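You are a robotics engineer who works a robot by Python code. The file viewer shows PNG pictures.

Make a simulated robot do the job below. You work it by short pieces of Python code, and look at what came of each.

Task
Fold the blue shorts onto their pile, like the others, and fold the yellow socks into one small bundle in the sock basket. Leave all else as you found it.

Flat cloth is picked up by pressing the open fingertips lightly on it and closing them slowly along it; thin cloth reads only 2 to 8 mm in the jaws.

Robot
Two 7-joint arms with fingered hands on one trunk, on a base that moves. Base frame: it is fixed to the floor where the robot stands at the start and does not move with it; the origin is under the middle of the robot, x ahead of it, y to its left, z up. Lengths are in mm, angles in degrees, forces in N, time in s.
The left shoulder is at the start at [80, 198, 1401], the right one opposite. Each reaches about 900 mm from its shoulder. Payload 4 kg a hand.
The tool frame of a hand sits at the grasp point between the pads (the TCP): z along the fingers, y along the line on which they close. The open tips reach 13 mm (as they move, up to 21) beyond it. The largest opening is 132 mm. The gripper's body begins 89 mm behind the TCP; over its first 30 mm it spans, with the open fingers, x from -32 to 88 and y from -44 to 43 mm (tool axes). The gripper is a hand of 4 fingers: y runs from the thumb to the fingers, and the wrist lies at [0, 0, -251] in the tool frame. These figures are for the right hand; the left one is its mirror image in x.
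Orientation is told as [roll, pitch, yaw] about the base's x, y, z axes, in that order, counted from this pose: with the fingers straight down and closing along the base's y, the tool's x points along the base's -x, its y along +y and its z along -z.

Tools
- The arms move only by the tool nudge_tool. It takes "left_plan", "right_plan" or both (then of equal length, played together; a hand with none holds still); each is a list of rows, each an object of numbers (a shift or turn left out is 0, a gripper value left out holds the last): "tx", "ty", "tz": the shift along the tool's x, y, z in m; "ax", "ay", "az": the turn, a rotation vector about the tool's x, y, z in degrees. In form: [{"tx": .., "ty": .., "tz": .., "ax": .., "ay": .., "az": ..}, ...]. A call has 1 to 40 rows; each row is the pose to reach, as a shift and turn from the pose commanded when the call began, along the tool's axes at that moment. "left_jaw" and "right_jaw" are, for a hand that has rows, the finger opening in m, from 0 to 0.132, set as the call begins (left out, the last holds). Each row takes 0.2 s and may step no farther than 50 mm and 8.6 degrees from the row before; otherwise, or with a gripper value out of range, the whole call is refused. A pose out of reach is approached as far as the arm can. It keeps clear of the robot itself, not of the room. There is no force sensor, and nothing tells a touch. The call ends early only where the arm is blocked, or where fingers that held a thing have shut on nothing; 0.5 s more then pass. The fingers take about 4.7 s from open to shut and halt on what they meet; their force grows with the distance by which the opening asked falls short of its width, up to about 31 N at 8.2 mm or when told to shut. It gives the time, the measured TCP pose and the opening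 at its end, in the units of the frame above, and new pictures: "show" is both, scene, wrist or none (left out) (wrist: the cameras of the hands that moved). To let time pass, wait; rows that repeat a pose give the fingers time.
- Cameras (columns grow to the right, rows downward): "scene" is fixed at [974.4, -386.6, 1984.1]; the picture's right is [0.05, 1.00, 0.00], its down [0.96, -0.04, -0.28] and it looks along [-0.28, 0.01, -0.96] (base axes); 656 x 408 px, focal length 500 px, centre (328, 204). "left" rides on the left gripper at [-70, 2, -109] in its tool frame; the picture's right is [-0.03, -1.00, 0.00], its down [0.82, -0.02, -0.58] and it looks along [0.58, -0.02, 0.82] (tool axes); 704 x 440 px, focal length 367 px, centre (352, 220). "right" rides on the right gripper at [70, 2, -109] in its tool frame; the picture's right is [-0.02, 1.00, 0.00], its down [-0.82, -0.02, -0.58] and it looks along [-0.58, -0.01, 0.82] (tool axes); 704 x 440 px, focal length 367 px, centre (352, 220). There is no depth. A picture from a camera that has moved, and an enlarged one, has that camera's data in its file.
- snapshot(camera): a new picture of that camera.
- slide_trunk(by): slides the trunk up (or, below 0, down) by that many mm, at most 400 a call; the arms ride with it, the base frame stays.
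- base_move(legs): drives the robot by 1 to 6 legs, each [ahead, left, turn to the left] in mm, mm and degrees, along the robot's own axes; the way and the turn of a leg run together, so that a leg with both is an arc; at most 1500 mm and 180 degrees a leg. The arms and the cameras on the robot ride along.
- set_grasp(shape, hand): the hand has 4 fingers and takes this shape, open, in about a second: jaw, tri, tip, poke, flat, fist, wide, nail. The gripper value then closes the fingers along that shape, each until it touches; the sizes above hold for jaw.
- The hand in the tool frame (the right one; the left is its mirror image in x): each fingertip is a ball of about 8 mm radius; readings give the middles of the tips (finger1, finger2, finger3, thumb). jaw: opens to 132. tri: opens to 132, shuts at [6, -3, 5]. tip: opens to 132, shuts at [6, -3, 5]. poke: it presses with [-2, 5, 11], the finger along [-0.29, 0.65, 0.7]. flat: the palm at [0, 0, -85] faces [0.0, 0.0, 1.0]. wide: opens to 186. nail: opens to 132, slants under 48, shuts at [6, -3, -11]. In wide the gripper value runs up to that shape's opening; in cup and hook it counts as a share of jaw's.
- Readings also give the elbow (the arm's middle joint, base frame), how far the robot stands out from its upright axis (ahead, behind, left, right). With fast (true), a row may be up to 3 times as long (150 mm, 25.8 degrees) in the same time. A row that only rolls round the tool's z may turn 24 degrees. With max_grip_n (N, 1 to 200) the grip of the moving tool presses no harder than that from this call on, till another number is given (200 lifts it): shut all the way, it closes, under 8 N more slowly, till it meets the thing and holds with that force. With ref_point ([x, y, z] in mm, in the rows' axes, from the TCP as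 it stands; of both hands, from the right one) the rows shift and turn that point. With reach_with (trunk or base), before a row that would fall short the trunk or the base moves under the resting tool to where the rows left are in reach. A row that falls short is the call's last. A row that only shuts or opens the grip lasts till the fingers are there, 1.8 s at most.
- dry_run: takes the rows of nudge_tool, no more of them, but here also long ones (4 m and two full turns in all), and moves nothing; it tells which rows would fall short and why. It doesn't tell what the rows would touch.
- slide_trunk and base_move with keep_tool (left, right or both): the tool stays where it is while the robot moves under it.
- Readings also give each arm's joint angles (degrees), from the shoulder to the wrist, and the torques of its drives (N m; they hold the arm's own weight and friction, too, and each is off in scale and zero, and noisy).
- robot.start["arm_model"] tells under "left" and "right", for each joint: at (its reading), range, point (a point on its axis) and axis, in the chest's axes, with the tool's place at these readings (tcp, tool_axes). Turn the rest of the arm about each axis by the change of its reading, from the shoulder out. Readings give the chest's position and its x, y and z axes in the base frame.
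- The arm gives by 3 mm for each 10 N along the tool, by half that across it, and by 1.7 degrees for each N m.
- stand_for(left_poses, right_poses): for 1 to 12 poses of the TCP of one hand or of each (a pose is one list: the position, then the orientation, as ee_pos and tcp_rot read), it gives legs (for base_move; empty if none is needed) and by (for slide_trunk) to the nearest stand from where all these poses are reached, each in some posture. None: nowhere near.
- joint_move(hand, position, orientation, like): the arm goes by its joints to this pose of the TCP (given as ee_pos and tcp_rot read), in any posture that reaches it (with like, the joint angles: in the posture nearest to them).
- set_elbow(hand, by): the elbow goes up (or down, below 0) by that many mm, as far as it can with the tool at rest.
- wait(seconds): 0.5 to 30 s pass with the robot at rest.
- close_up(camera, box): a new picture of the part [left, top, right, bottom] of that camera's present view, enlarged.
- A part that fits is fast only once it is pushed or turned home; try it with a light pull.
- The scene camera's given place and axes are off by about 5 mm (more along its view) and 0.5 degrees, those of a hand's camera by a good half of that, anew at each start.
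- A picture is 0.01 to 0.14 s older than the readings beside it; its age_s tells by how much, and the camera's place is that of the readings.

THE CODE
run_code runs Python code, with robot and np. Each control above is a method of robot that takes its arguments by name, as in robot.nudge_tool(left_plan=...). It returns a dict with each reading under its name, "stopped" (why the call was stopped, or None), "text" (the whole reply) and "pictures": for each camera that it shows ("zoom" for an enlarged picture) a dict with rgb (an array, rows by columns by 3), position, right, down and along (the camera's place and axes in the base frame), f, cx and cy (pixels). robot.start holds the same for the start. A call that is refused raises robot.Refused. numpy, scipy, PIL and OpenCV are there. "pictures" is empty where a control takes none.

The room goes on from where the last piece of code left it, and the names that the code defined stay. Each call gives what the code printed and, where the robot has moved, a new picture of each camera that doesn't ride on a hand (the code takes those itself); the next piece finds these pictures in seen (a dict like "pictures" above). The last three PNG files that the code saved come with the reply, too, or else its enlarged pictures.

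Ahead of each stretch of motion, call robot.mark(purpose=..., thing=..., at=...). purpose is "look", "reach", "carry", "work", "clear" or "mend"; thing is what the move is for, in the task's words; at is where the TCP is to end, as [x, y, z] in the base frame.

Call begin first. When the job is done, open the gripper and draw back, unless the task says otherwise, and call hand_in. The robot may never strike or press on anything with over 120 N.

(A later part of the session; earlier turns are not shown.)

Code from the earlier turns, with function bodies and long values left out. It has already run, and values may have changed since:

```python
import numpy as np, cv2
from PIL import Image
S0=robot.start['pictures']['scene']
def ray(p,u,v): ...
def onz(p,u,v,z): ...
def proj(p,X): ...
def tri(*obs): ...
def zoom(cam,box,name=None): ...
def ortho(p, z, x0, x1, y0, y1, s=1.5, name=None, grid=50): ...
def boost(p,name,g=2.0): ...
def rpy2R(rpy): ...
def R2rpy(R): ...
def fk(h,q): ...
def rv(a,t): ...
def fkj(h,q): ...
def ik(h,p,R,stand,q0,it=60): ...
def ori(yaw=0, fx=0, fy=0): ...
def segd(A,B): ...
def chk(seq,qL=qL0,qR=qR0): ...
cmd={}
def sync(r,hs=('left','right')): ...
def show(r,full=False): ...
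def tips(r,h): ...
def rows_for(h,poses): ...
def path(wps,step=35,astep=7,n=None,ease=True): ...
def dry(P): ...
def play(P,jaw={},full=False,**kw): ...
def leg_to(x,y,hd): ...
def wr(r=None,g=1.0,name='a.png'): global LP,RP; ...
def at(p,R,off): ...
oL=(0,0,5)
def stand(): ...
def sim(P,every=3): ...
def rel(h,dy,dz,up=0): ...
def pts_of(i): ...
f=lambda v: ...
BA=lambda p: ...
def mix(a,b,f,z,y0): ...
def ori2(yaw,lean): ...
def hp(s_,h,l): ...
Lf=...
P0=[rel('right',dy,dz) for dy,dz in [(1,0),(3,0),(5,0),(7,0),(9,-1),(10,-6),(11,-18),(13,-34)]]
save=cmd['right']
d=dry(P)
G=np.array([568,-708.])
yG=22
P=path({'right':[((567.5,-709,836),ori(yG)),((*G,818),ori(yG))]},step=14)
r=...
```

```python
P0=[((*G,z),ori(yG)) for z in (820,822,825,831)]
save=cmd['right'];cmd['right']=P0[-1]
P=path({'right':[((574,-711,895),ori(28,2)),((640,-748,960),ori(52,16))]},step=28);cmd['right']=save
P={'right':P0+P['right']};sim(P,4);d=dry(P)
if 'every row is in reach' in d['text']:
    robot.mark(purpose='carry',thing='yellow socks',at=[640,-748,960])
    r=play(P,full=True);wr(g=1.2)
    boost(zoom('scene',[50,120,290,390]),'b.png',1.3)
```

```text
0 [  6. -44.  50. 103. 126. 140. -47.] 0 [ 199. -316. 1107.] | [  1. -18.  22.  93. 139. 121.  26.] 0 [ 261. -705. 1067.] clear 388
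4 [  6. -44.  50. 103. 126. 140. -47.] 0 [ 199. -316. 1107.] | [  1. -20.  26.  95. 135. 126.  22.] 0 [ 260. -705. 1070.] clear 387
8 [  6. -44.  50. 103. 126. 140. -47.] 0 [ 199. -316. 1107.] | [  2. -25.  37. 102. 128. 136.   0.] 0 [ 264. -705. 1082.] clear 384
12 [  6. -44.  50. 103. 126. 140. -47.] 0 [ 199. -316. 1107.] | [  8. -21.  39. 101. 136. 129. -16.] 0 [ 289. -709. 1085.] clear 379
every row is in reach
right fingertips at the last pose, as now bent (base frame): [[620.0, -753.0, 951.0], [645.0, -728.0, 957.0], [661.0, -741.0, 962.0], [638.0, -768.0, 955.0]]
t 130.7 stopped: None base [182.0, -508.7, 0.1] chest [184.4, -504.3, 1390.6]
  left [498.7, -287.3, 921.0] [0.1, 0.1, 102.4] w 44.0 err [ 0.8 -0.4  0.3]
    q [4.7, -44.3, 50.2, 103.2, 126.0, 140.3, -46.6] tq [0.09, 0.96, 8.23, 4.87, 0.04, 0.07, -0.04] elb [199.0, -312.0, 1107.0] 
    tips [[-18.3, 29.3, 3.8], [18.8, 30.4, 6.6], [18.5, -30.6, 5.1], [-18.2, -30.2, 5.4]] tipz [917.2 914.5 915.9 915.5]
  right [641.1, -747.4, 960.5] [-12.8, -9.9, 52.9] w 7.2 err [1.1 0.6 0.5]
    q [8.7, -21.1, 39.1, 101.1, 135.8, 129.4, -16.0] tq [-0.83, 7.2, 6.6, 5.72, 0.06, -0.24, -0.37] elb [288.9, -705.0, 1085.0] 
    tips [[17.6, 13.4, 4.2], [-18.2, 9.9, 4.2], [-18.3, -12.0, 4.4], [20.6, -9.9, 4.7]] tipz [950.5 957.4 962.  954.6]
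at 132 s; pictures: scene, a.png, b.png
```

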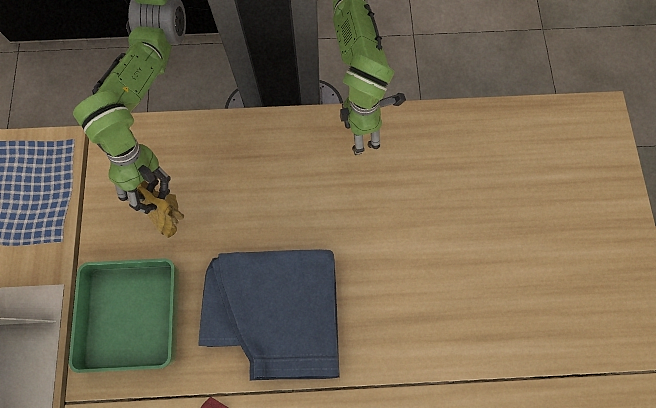

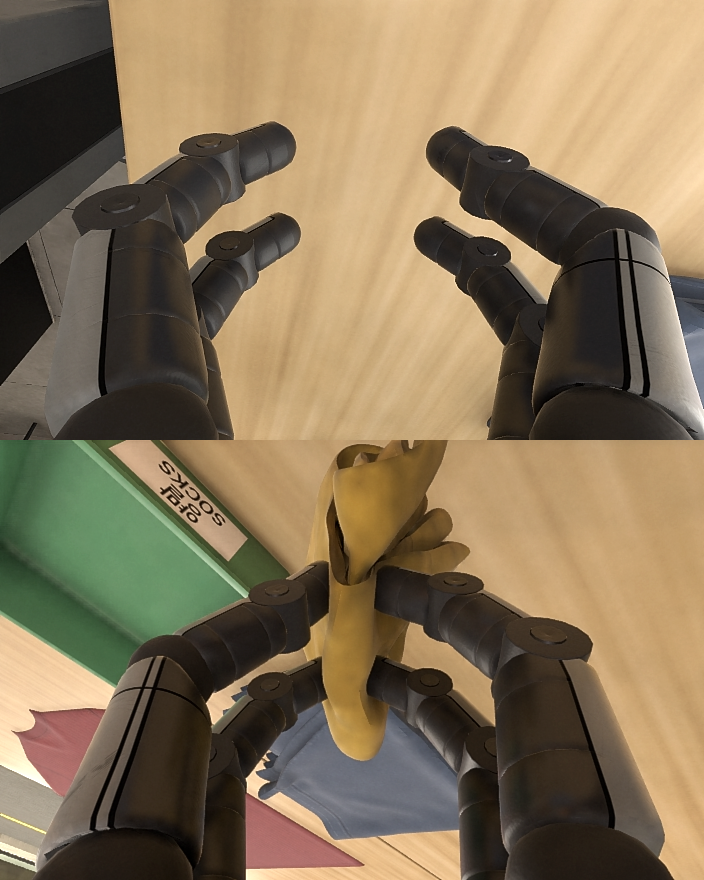

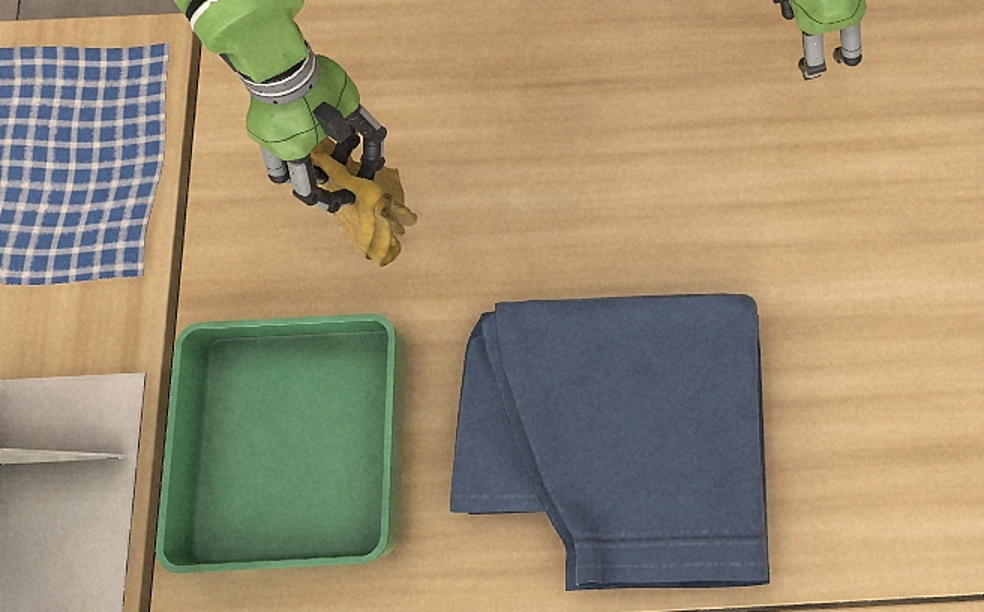

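```python
Zb=zoom('scene',[60,245,190,385]);boost(Zb,'b.png',1.3)
Zr=zoom('right',[0,0,340,260]);boost(Zr,'a.png',1.5)
Zs=zoom('scene',[125,175,205,245]);boost(Zs,'c.png',1.6)
for z in (850,860,870,880,890):
    print(z,'near rim R',onz(RP,110,18,z).round(),onz(RP,220,115,z).round(),'S',onz(S0,125,260.5,z).round(),'| far rim R',onz(RP,10,188,z).round(),onz(RP,100,232,z).round(),'S',onz(S0,125,368.5,z).round())
```

```text
850 near rim R [ 761. -871.  850.] [ 756. -792.  850.] S [ 754. -842.  850.] | far rim R [1030. -876.  850.] [1003. -789.  850.] S [ 990. -826.  850.]
860 near rim R [ 751. -868.  860.] [ 747. -792.  860.] S [ 755. -838.  860.] | far rim R [1007. -873.  860.] [ 982. -790.  860.] S [ 989. -822.  860.]
870 near rim R [ 742. -864.  870.] [ 738. -793.  870.] S [ 757. -834.  870.] | far rim R [ 985. -869.  870.] [ 960. -790.  870.] S [ 989. -818.  870.]
880 near rim R [ 732. -861.  880.] [ 728. -793.  880.] S [ 759. -830.  880.] | far rim R [ 962. -865.  880.] [ 939. -791.  880.] S [ 989. -814.  880.]
890 near rim R [ 723. -857.  890.] [ 719. -794.  890.] S [ 761. -826.  890.] | far rim R [ 939. -861.  890.] [ 917. -792.  890.] S [ 989. -810.  890.]
at 132 s; pictures: b.png, a.png, c.png
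```

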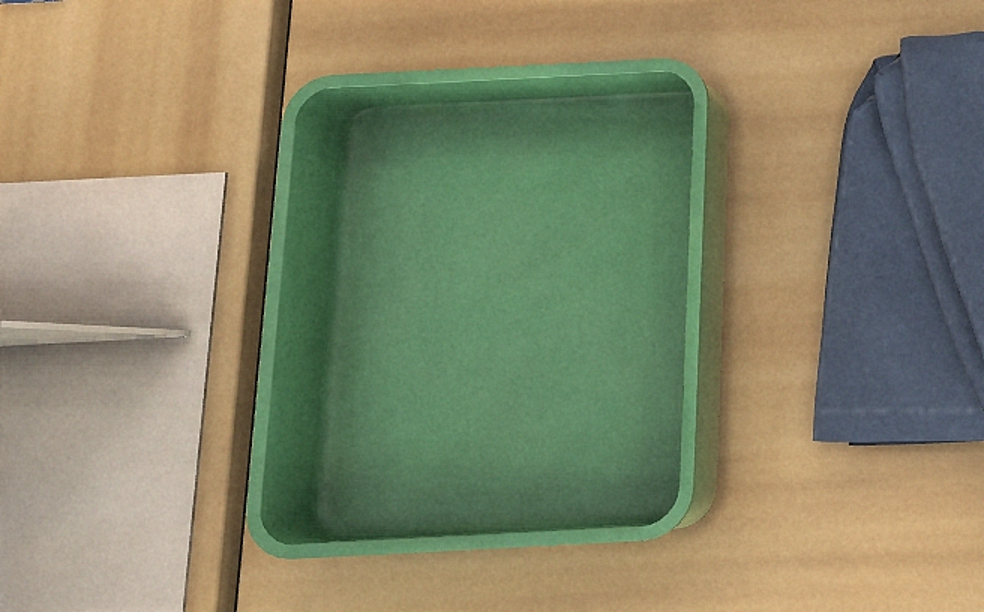

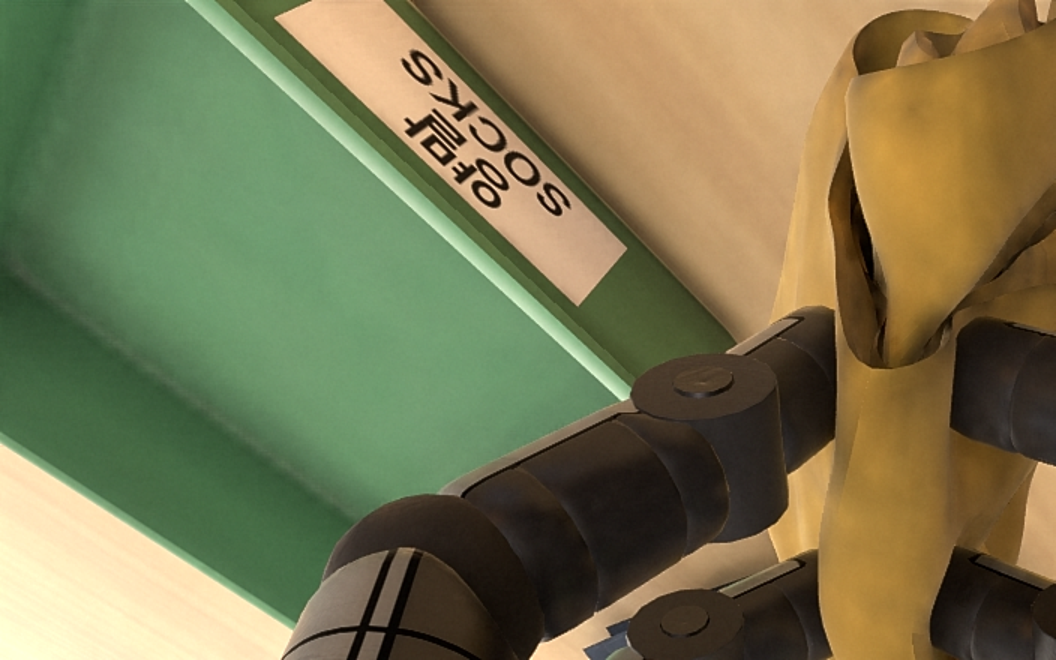

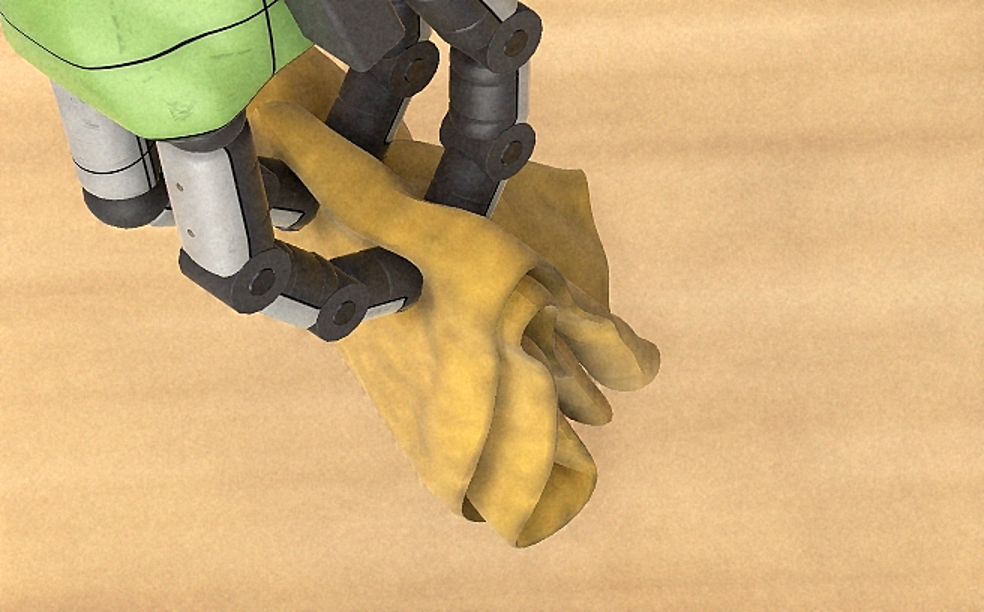

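```python
YB=-826
P=path({'right':[at((790,-805,975),ori(75,34),oL),at((915,YB,945),ori(90,48),oL),at((936,YB,897),ori(90,50),oL)]},step=30)
sim(P,4);d=dry(P)
if 'every row is in reach' in d['text']:
    robot.mark(purpose='carry',thing='yellow socks',at=[932,YB,900])
    r=play(P,full=True);wr(g=1.3)
    boost(zoom('scene',[40,245,200,390]),'b.png',1.3)
```

```text
0 [  6. -44.  50. 103. 126. 140. -47.] 0 [ 199. -316. 1107.] | [  9. -19.  39. 100. 137. 128. -17.] 0 [ 296. -710. 1086.] clear 379
4 [  6. -44.  50. 103. 126. 140. -47.] 0 [ 199. -316. 1107.] | [ 14.  -6.  32.  92. 152. 107. -26.] 0 [ 348. -726. 1088.] clear 390
8 [  6. -44.  50. 103. 126. 140. -47.] 0 [ 199. -316. 1107.] | [ 13.  26. -12.  97. 161.  84. -29.] 12 [ 411. -739. 1087.] clear 394
12 [  6. -44.  50. 103. 126. 140. -47.] 0 [ 199. -316. 1107.] | [  8.  29.  -6.  70. 161.  53. -16.] 36 [ 443. -731. 1105.] clear 394
13 [  6. -44.  50. 103. 126. 140. -47.] 0 [ 199. -316. 1107.] | [  8.  33. -12.  69. 161.  48. -13.] 37 [ 447. -731. 1106.] clear 394
right hand would fall short: row 9, 10, 11, 12, 13, 14 (row 9: joint 5 at its end (1 is at the shoulder); short by 18.0 mm and 3.0 degrees; another posture of the arm reaches the last pose; with reach_with the robot looks for a place from which the rows are in reach)
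right fingertips at the last pose, as now bent (base frame): [[928.0, -844.0, 889.0], [929.0, -808.0, 891.0], [944.0, -808.0, 908.0], [942.0, -846.0, 905.0]]
at 132 s; pictures: scene
```

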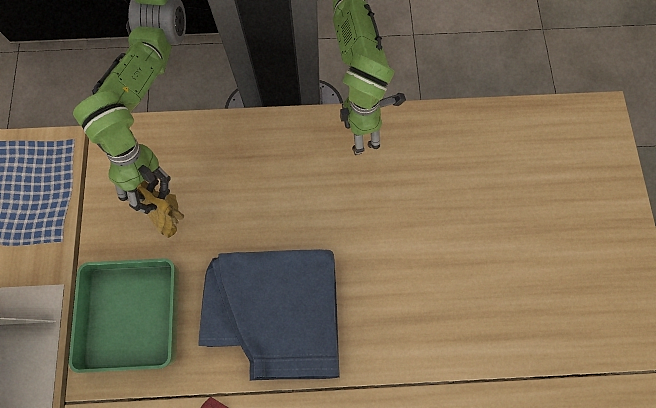

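```python
for yw in (78,74,70,65):
    w_=np.array([np.sin(np.radians(yw)),-np.cos(np.radians(yw))]);E=np.array([872,-818.])
    bp=lambda s_,z,l:at((*(E+w_*s_),z),ori2(yw,-l),oL)
    Pin=path({'right':[at((790,-800,975),ori2((52+yw)/2+5,-33),oL),bp(45,945,47),bp(66,897,49)]},step=30)
    save=cmd['right'];cmd['right']=Pin['right'][-1]
    Pl=path({'right':[bp(56,878,47),bp(28,860,42),bp(0,832,37)]},step=12);cmd['right']=save
    t=robot.dry_run(right_plan=rows_for('right',Pin['right']+Pl['right']))['text'];print(yw,t.split('\n')[0][:200])
    if 'every row is in reach' in t:break
```

```text
78 right hand would fall short: row 13, 14 (row 13: joint 5 at its end (1 is at the shoulder); short by 5.0 mm and 0.0 degrees; another posture of the arm reaches the last pose; with reach_with the robot
74 every row is in reach
at 132 s; pictures: scene
```

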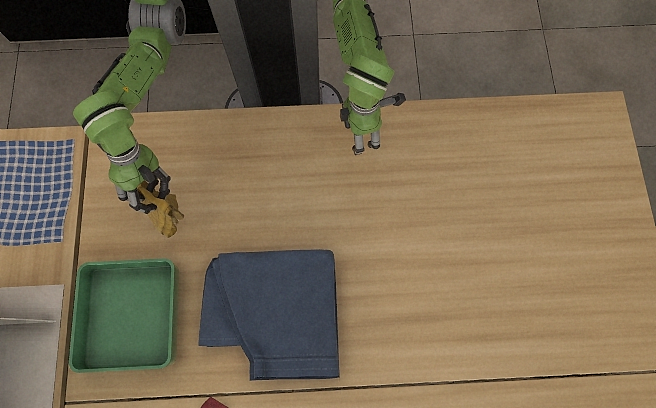

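```python
robot.mark(purpose='carry',thing='yellow socks',at=[float(v) for v in Pin['right'][-1][0]])
r=play(Pin,full=True);wr(g=1.3)
Zb=zoom('scene',[40,245,200,390]);boost(Zb,'b.png',1.3)
```

```text
t 135.0 stopped: None base [182.0, -508.7, 0.1] chest [185.5, -504.5, 1390.6]
  left [498.7, -287.4, 921.1] [0.1, 0.1, 102.4] w 44.0 err [ 0.8 -0.5  0.4]
    q [4.7, -44.4, 50.2, 103.4, 126.1, 140.2, -46.6] tq [0.16, 1.27, 8.22, 4.62, 0.04, 0.06, -0.05] elb [198.0, -312.0, 1107.0] 
    tips [[-18.3, 29.3, 3.8], [18.8, 30.4, 6.6], [18.5, -30.6, 5.1], [-18.2, -30.2, 5.4]] tipz [917.3 914.6 916.  915.6]
  right [932.3, -834.6, 900.7] [-48.9, 0.1, 74.0] w 7.5 err [0.5 0.6 0.4]
    q [9.6, 24.3, 7.3, 56.5, 160.1, 46.0, -1.6] tq [-1.11, 17.18, 8.51, 7.36, -0.32, -0.68, -0.32] elb [449.0, -732.0, 1113.0] 
    tips [[18.1, 11.7, 2.9], [-17.3, 7.8, 3.0], [-18.0, -11.4, 5.5], [19.8, -9.8, 4.9]] tipz [890.  892.8 905.6 904.9]
at 135 s; pictures: scene, a.png, b.png
```

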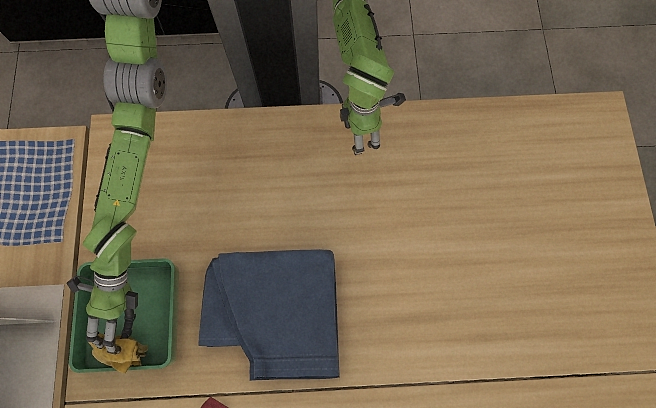

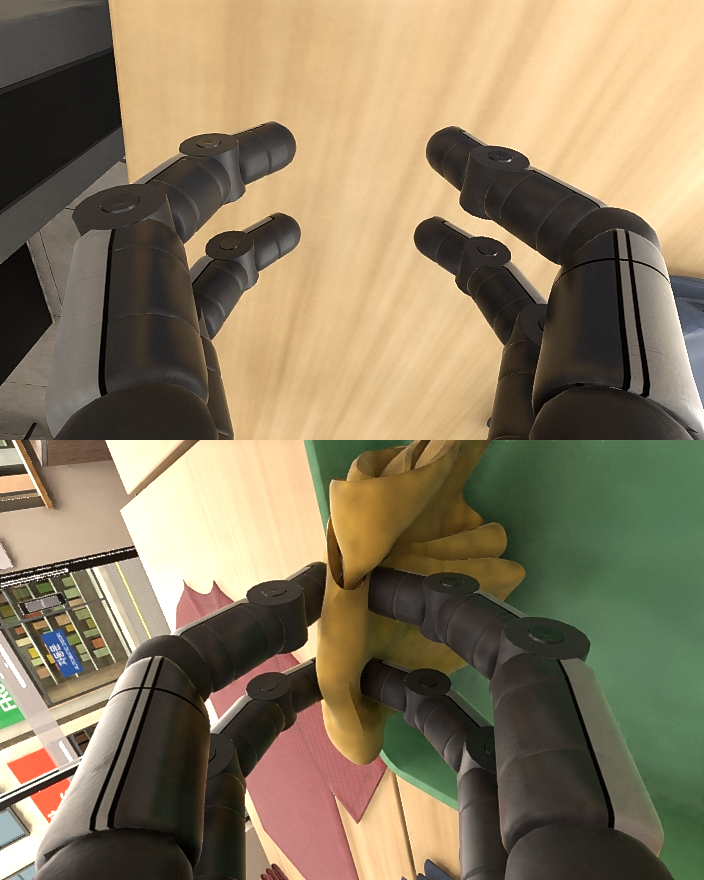

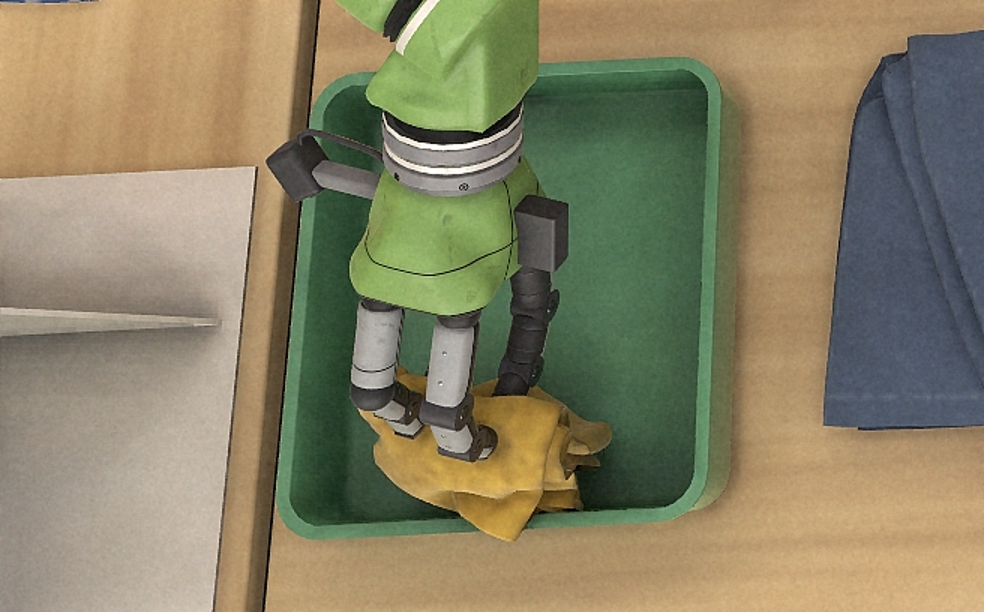

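```python
Pl=path({'right':[bp(50,877,47),bp(22,858,43),bp(-8,833,39)]},step=11)
d=dry(Pl)
if 'every row is in reach' in d['text']:
    robot.mark(purpose='carry',thing='yellow socks',at=[float(v) for v in Pl['right'][-1][0]])
    r=play(Pl,full=True);wr(g=1.4)
    Zb=zoom('scene',[40,245,200,390]);boost(Zb,'b.png',1.3)
```

```text
every row is in reach
right fingertips at the last pose, as now bent (base frame): [[850.0, -830.0, 828.0], [863.0, -796.0, 830.0], [879.0, -801.0, 841.0], [867.0, -837.0, 840.0]]
t 137.8 stopped: None base [182.0, -508.7, 0.1] chest [185.2, -504.4, 1390.6]
  left [498.8, -287.3, 921.0] [0.1, 0.1, 102.4] w 44.0 err [ 0.9 -0.4  0.3]
    q [4.7, -44.4, 50.2, 103.3, 126.0, 140.2, -46.6] tq [0.09, 0.99, 8.14, 4.9, 0.05, 0.01, -0.03] elb [198.0, -312.0, 1107.0] 
    tips [[-18.3, 29.3, 3.8], [18.8, 30.4, 6.6], [18.5, -30.6, 5.1], [-18.2, -30.2, 5.4]] tipz [917.2 914.5 915.9 915.5]
  right [862.0, -814.2, 838.1] [-39.2, -0.1, 73.9] w 7.5 err [0.7 0.7 1.2]
    q [9.0, 15.5, 9.0, 61.5, 159.3, 54.9, -4.7] tq [-0.99, 15.25, 7.38, 6.49, -0.27, -0.5, -0.33] elb [409.0, -724.0, 1091.0] 
    tips [[18.1, 11.7, 2.9], [-18.4, 8.7, 3.4], [-18.0, -11.4, 5.5], [19.8, -9.8, 4.9]] tipz [828.4 830.  841.1 840.5]
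at 138 s; pictures: scene, a.png, b.png
```

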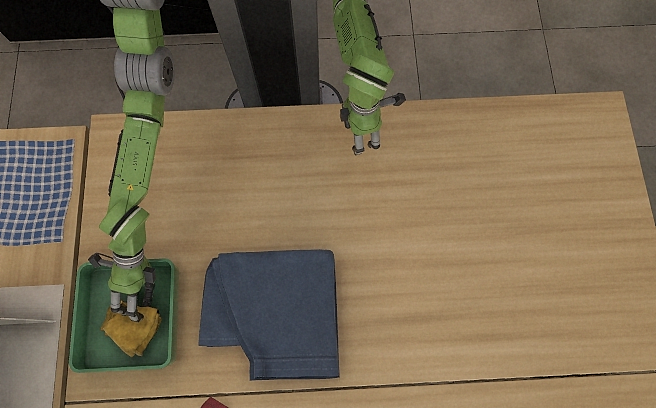

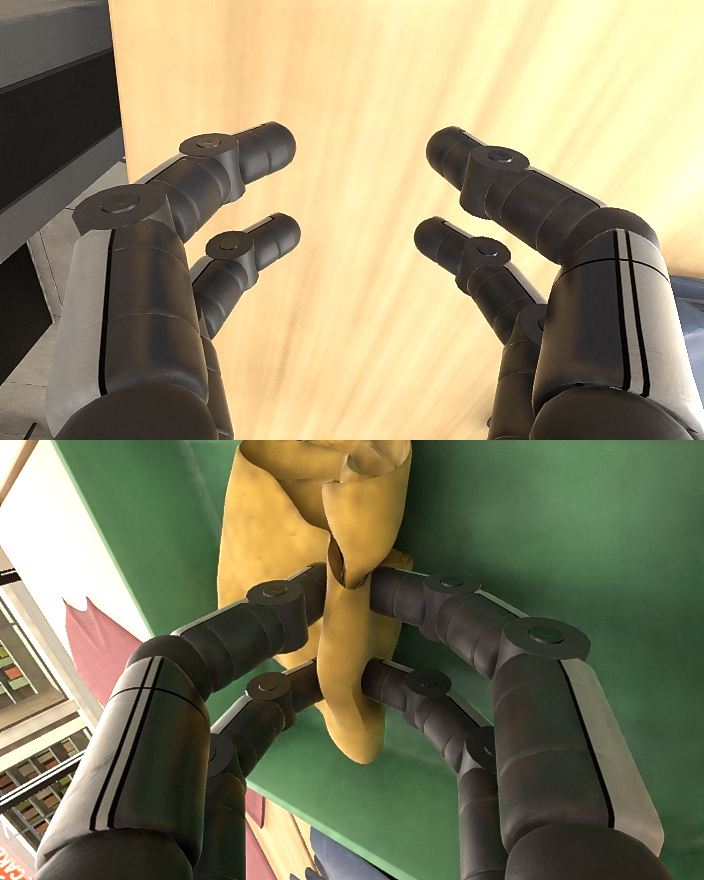

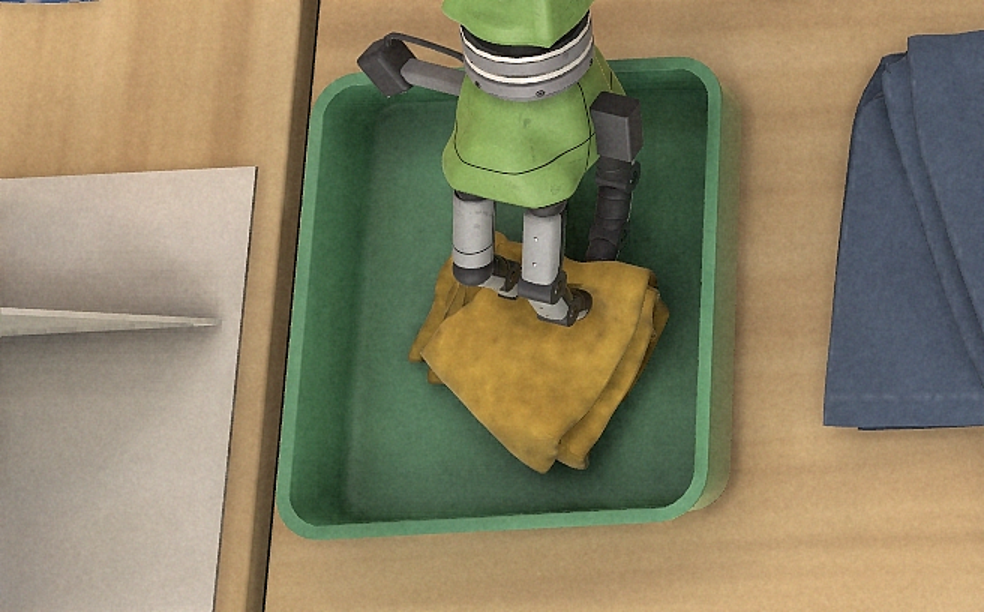

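```python
P={'right':[rel('right',-dy,dz) for dy,dz in [(1,0),(2,0),(3,0),(4,0),(5,0),(5,-3),(4,-12),(3,-26),(3,-44),(4,-66),(6,-90),(8,-110),(9,-120)]]}
d=dry(P)
if 'every row is in reach' in d['text']:
    robot.mark(purpose='clear',thing='yellow socks',at=[float(v) for v in P['right'][-1][0]])
    r=play(P,jaw={'right':36},full=True);wr(g=1.3)
    Zb=zoom('scene',[40,245,200,390]);boost(Zb,'b.png',1.3)
    Zs=zoom('scene',[190,240,350,390]);boost(Zs,'c.png',1.8)
```

```text
every row is in reach
right fingertips at the last pose, as now bent (base frame): [[784.0, -811.0, 927.0], [796.0, -777.0, 929.0], [813.0, -782.0, 940.0], [801.0, -818.0, 939.0]]
t 141.0 stopped: None base [182.0, -508.7, 0.1] chest [184.5, -504.3, 1390.6]
  left [498.8, -287.2, 920.9] [0.1, 0.1, 102.4] w 44.0 err [ 0.9 -0.3  0.2]
    q [4.7, -44.3, 50.2, 103.1, 126.0, 140.3, -46.6] tq [0.12, 1.43, 8.28, 4.68, 0.04, 0.06, -0.06] elb [199.0, -312.0, 1107.0] 
    tips [[-18.3, 29.3, 3.8], [18.8, 30.4, 6.6], [18.5, -30.6, 5.1], [-18.2, -30.2, 5.4]] tipz [917.1 914.4 915.8 915.4]
  right [796.1, -795.1, 936.6] [-39.3, 0.0, 74.1] w 37.5 err [0.7 0.9 0.8]
    q [7.7, -3.9, 23.7, 87.2, 151.4, 80.5, -14.2] tq [-0.37, 11.42, 7.5, 6.67, -0.34, -0.48, -0.26] elb [341.9, -712.0, 1077.0] 
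    tips [[18.5, 25.8, 5.4], [-17.9, 25.7, 4.9], [-17.1, -27.0, 4.7], [18.4, -26.5, 4.4]] tipz [916.1 916.5 950.1 950. ]
at 141 s; pictures: scene, a.png, b.png, c.png
```

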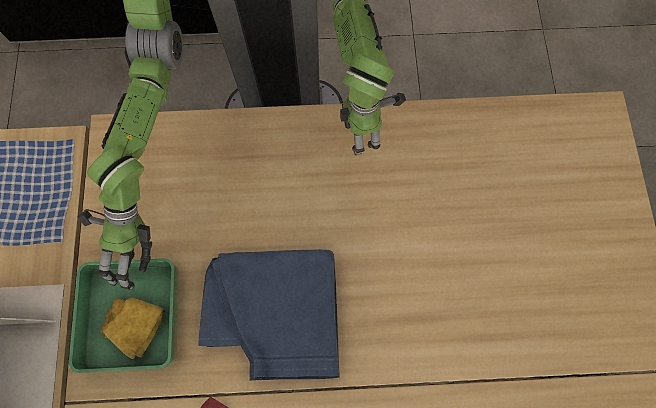

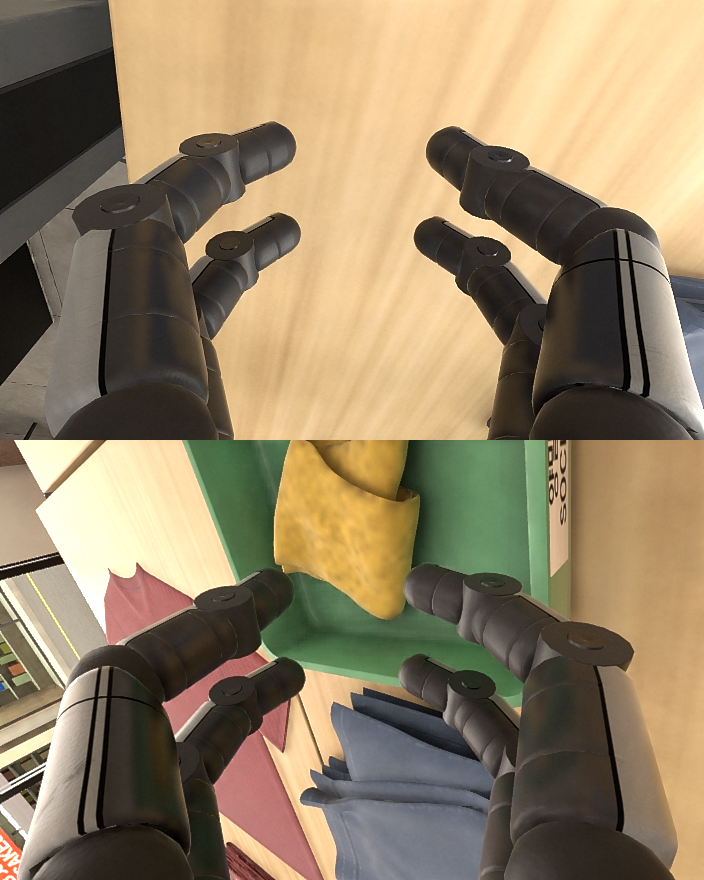

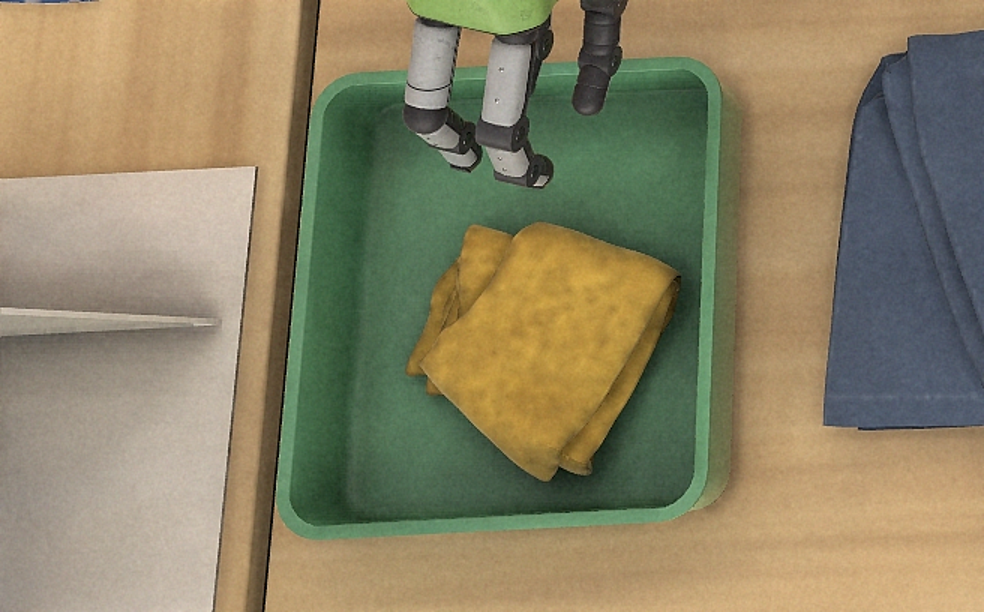

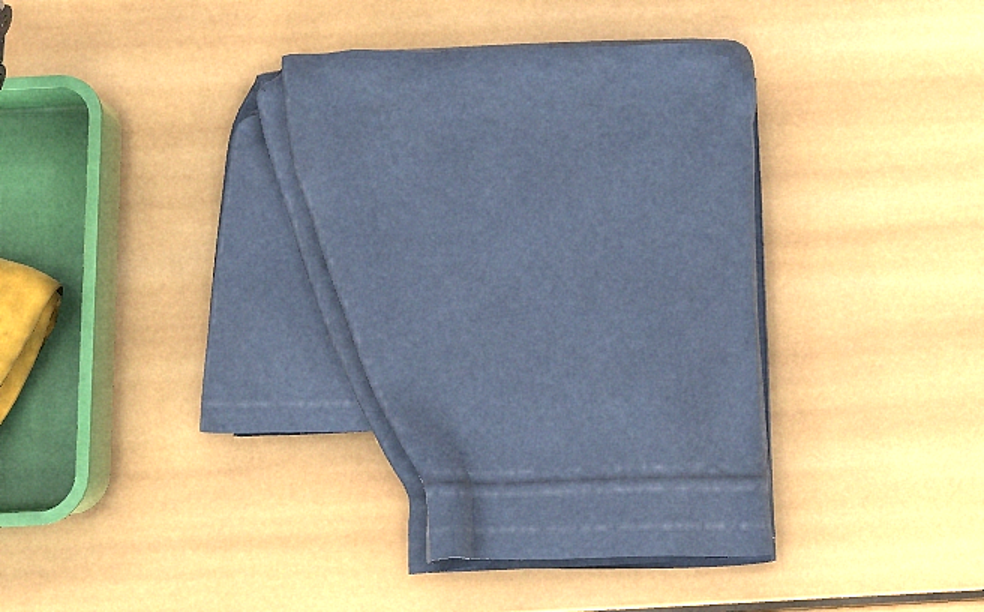

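```python
Zr=zoom('right',[280,230,520,440]);boost(Zr,'a.png',1.5)
Zs2=zoom('scene',[235,345,295,390]);boost(Zs2,'b.png',2)
o=ortho(zoom('scene',[60,245,190,385]),825,740,1000,-960,-700,3,'c.png',20)
```

```text
at 141 s; pictures: a.png, b.png, c.png
```

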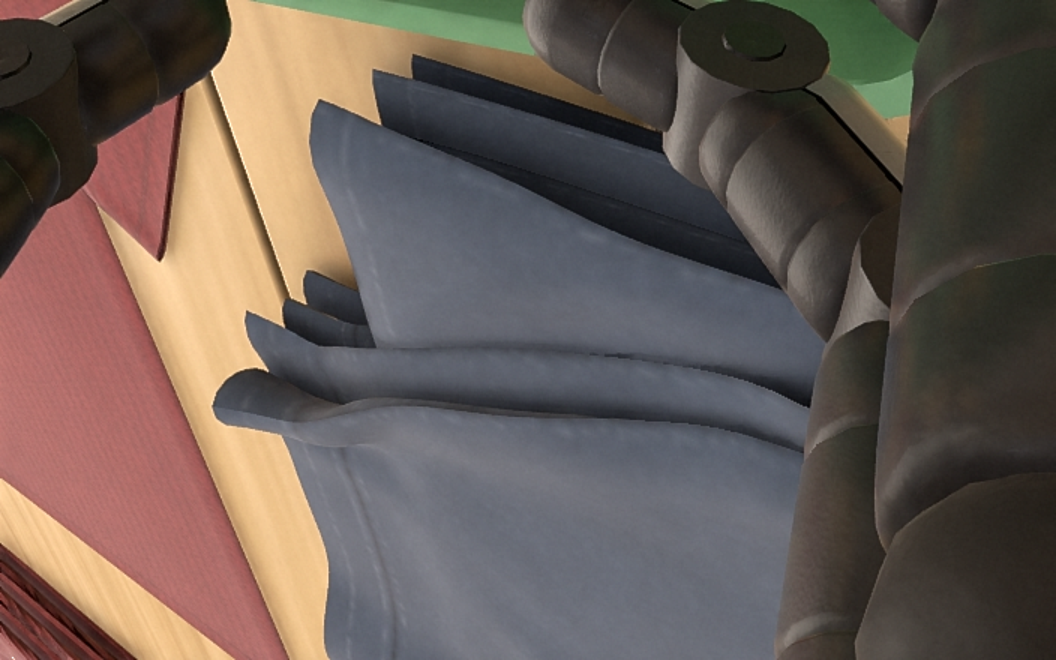

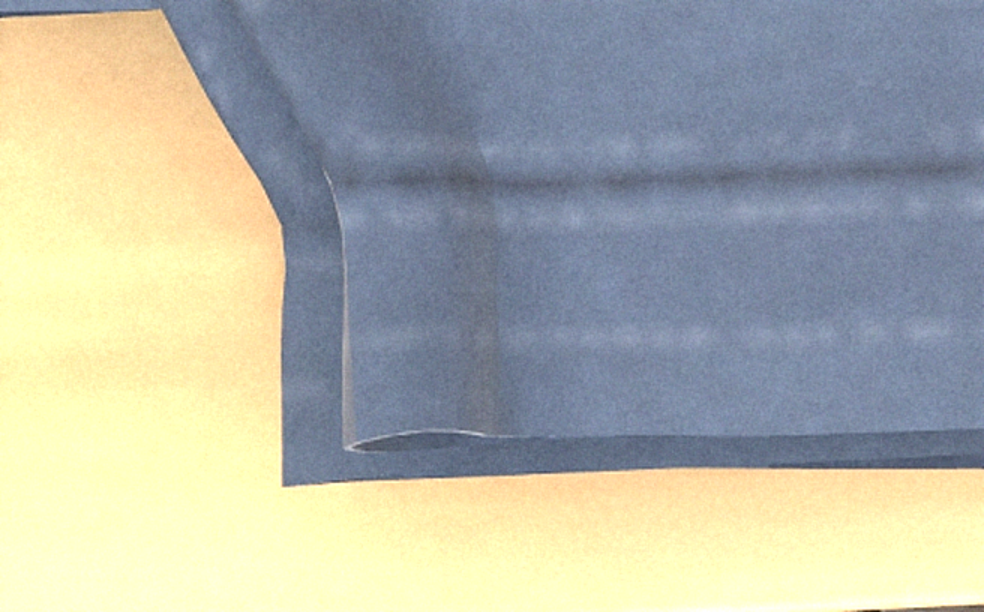

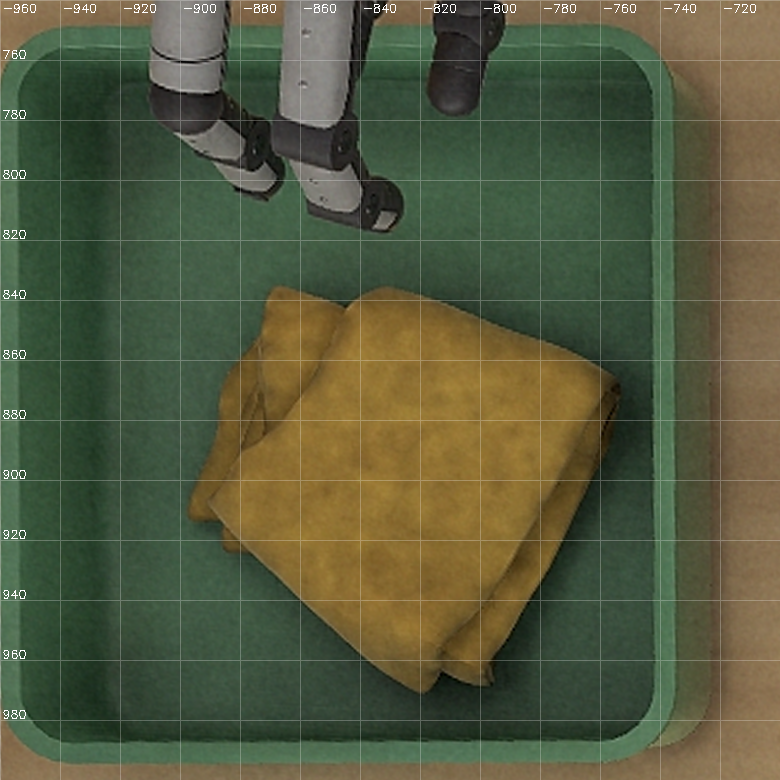

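```python
P=path({'right':[((710,-772,975),ori2(74,-28)),((620,-750,990),ori2(74,-16))]},step=20)
d=dry(P)
if 'every row is in reach' in d['text']:
    robot.mark(purpose='clear',thing='yellow socks',at=[620,-750,990])
    r=play(P,jaw={'right':100},full=False)
S1=robot.snapshot(camera='scene')['pictures']['scene']
Image.fromarray(np.vstack([S0['rgb'],S1['rgb']])).save('a.png')
ortho(zoom('scene',[55,230,360,400]),835,700,1080,-1000,-320,1.6,'b.png');
```

```text
every row is in reach
right fingertips at the last pose, as now bent (base frame): [[593.0, -761.0, 979.0], [603.0, -726.0, 979.0], [652.0, -740.0, 993.0], [641.0, -774.0, 993.0]]
t 143.8 stopped: None base [182.0, -508.7, 0.1] chest [184.2, -504.2, 1390.6]
  left [498.6, -287.2, 921.0] [0.1, 0.2, 102.4] w 44.0 err [ 0.7 -0.3  0.3]
  right [620.8, -749.1, 990.7] [-15.9, -0.1, 74.2] w 97.5 err [0.8 0.9 0.7]
at 144 s; pictures: scene, a.png, b.png
```

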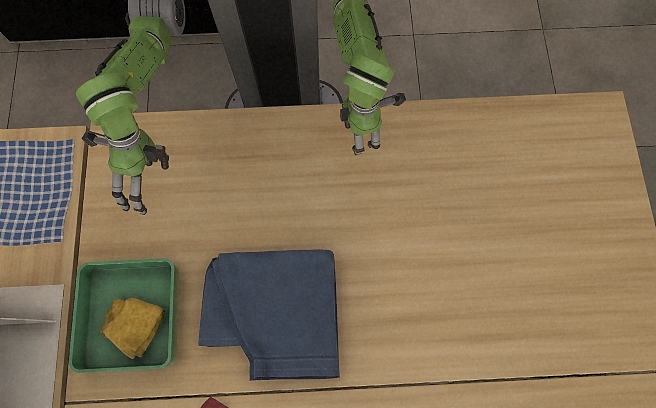

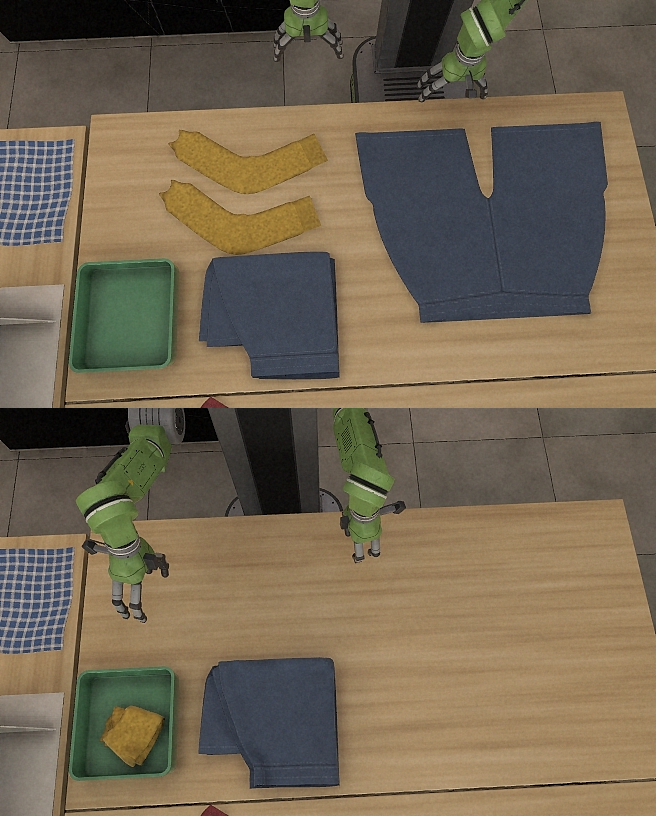

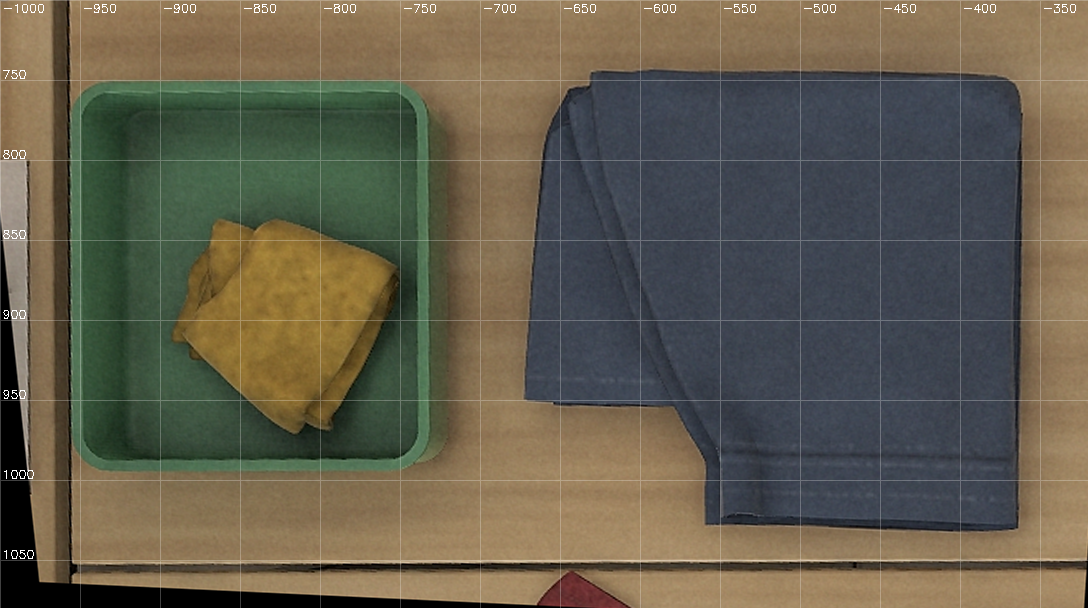

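Request:
hand_in()

```text
Handed in.
```

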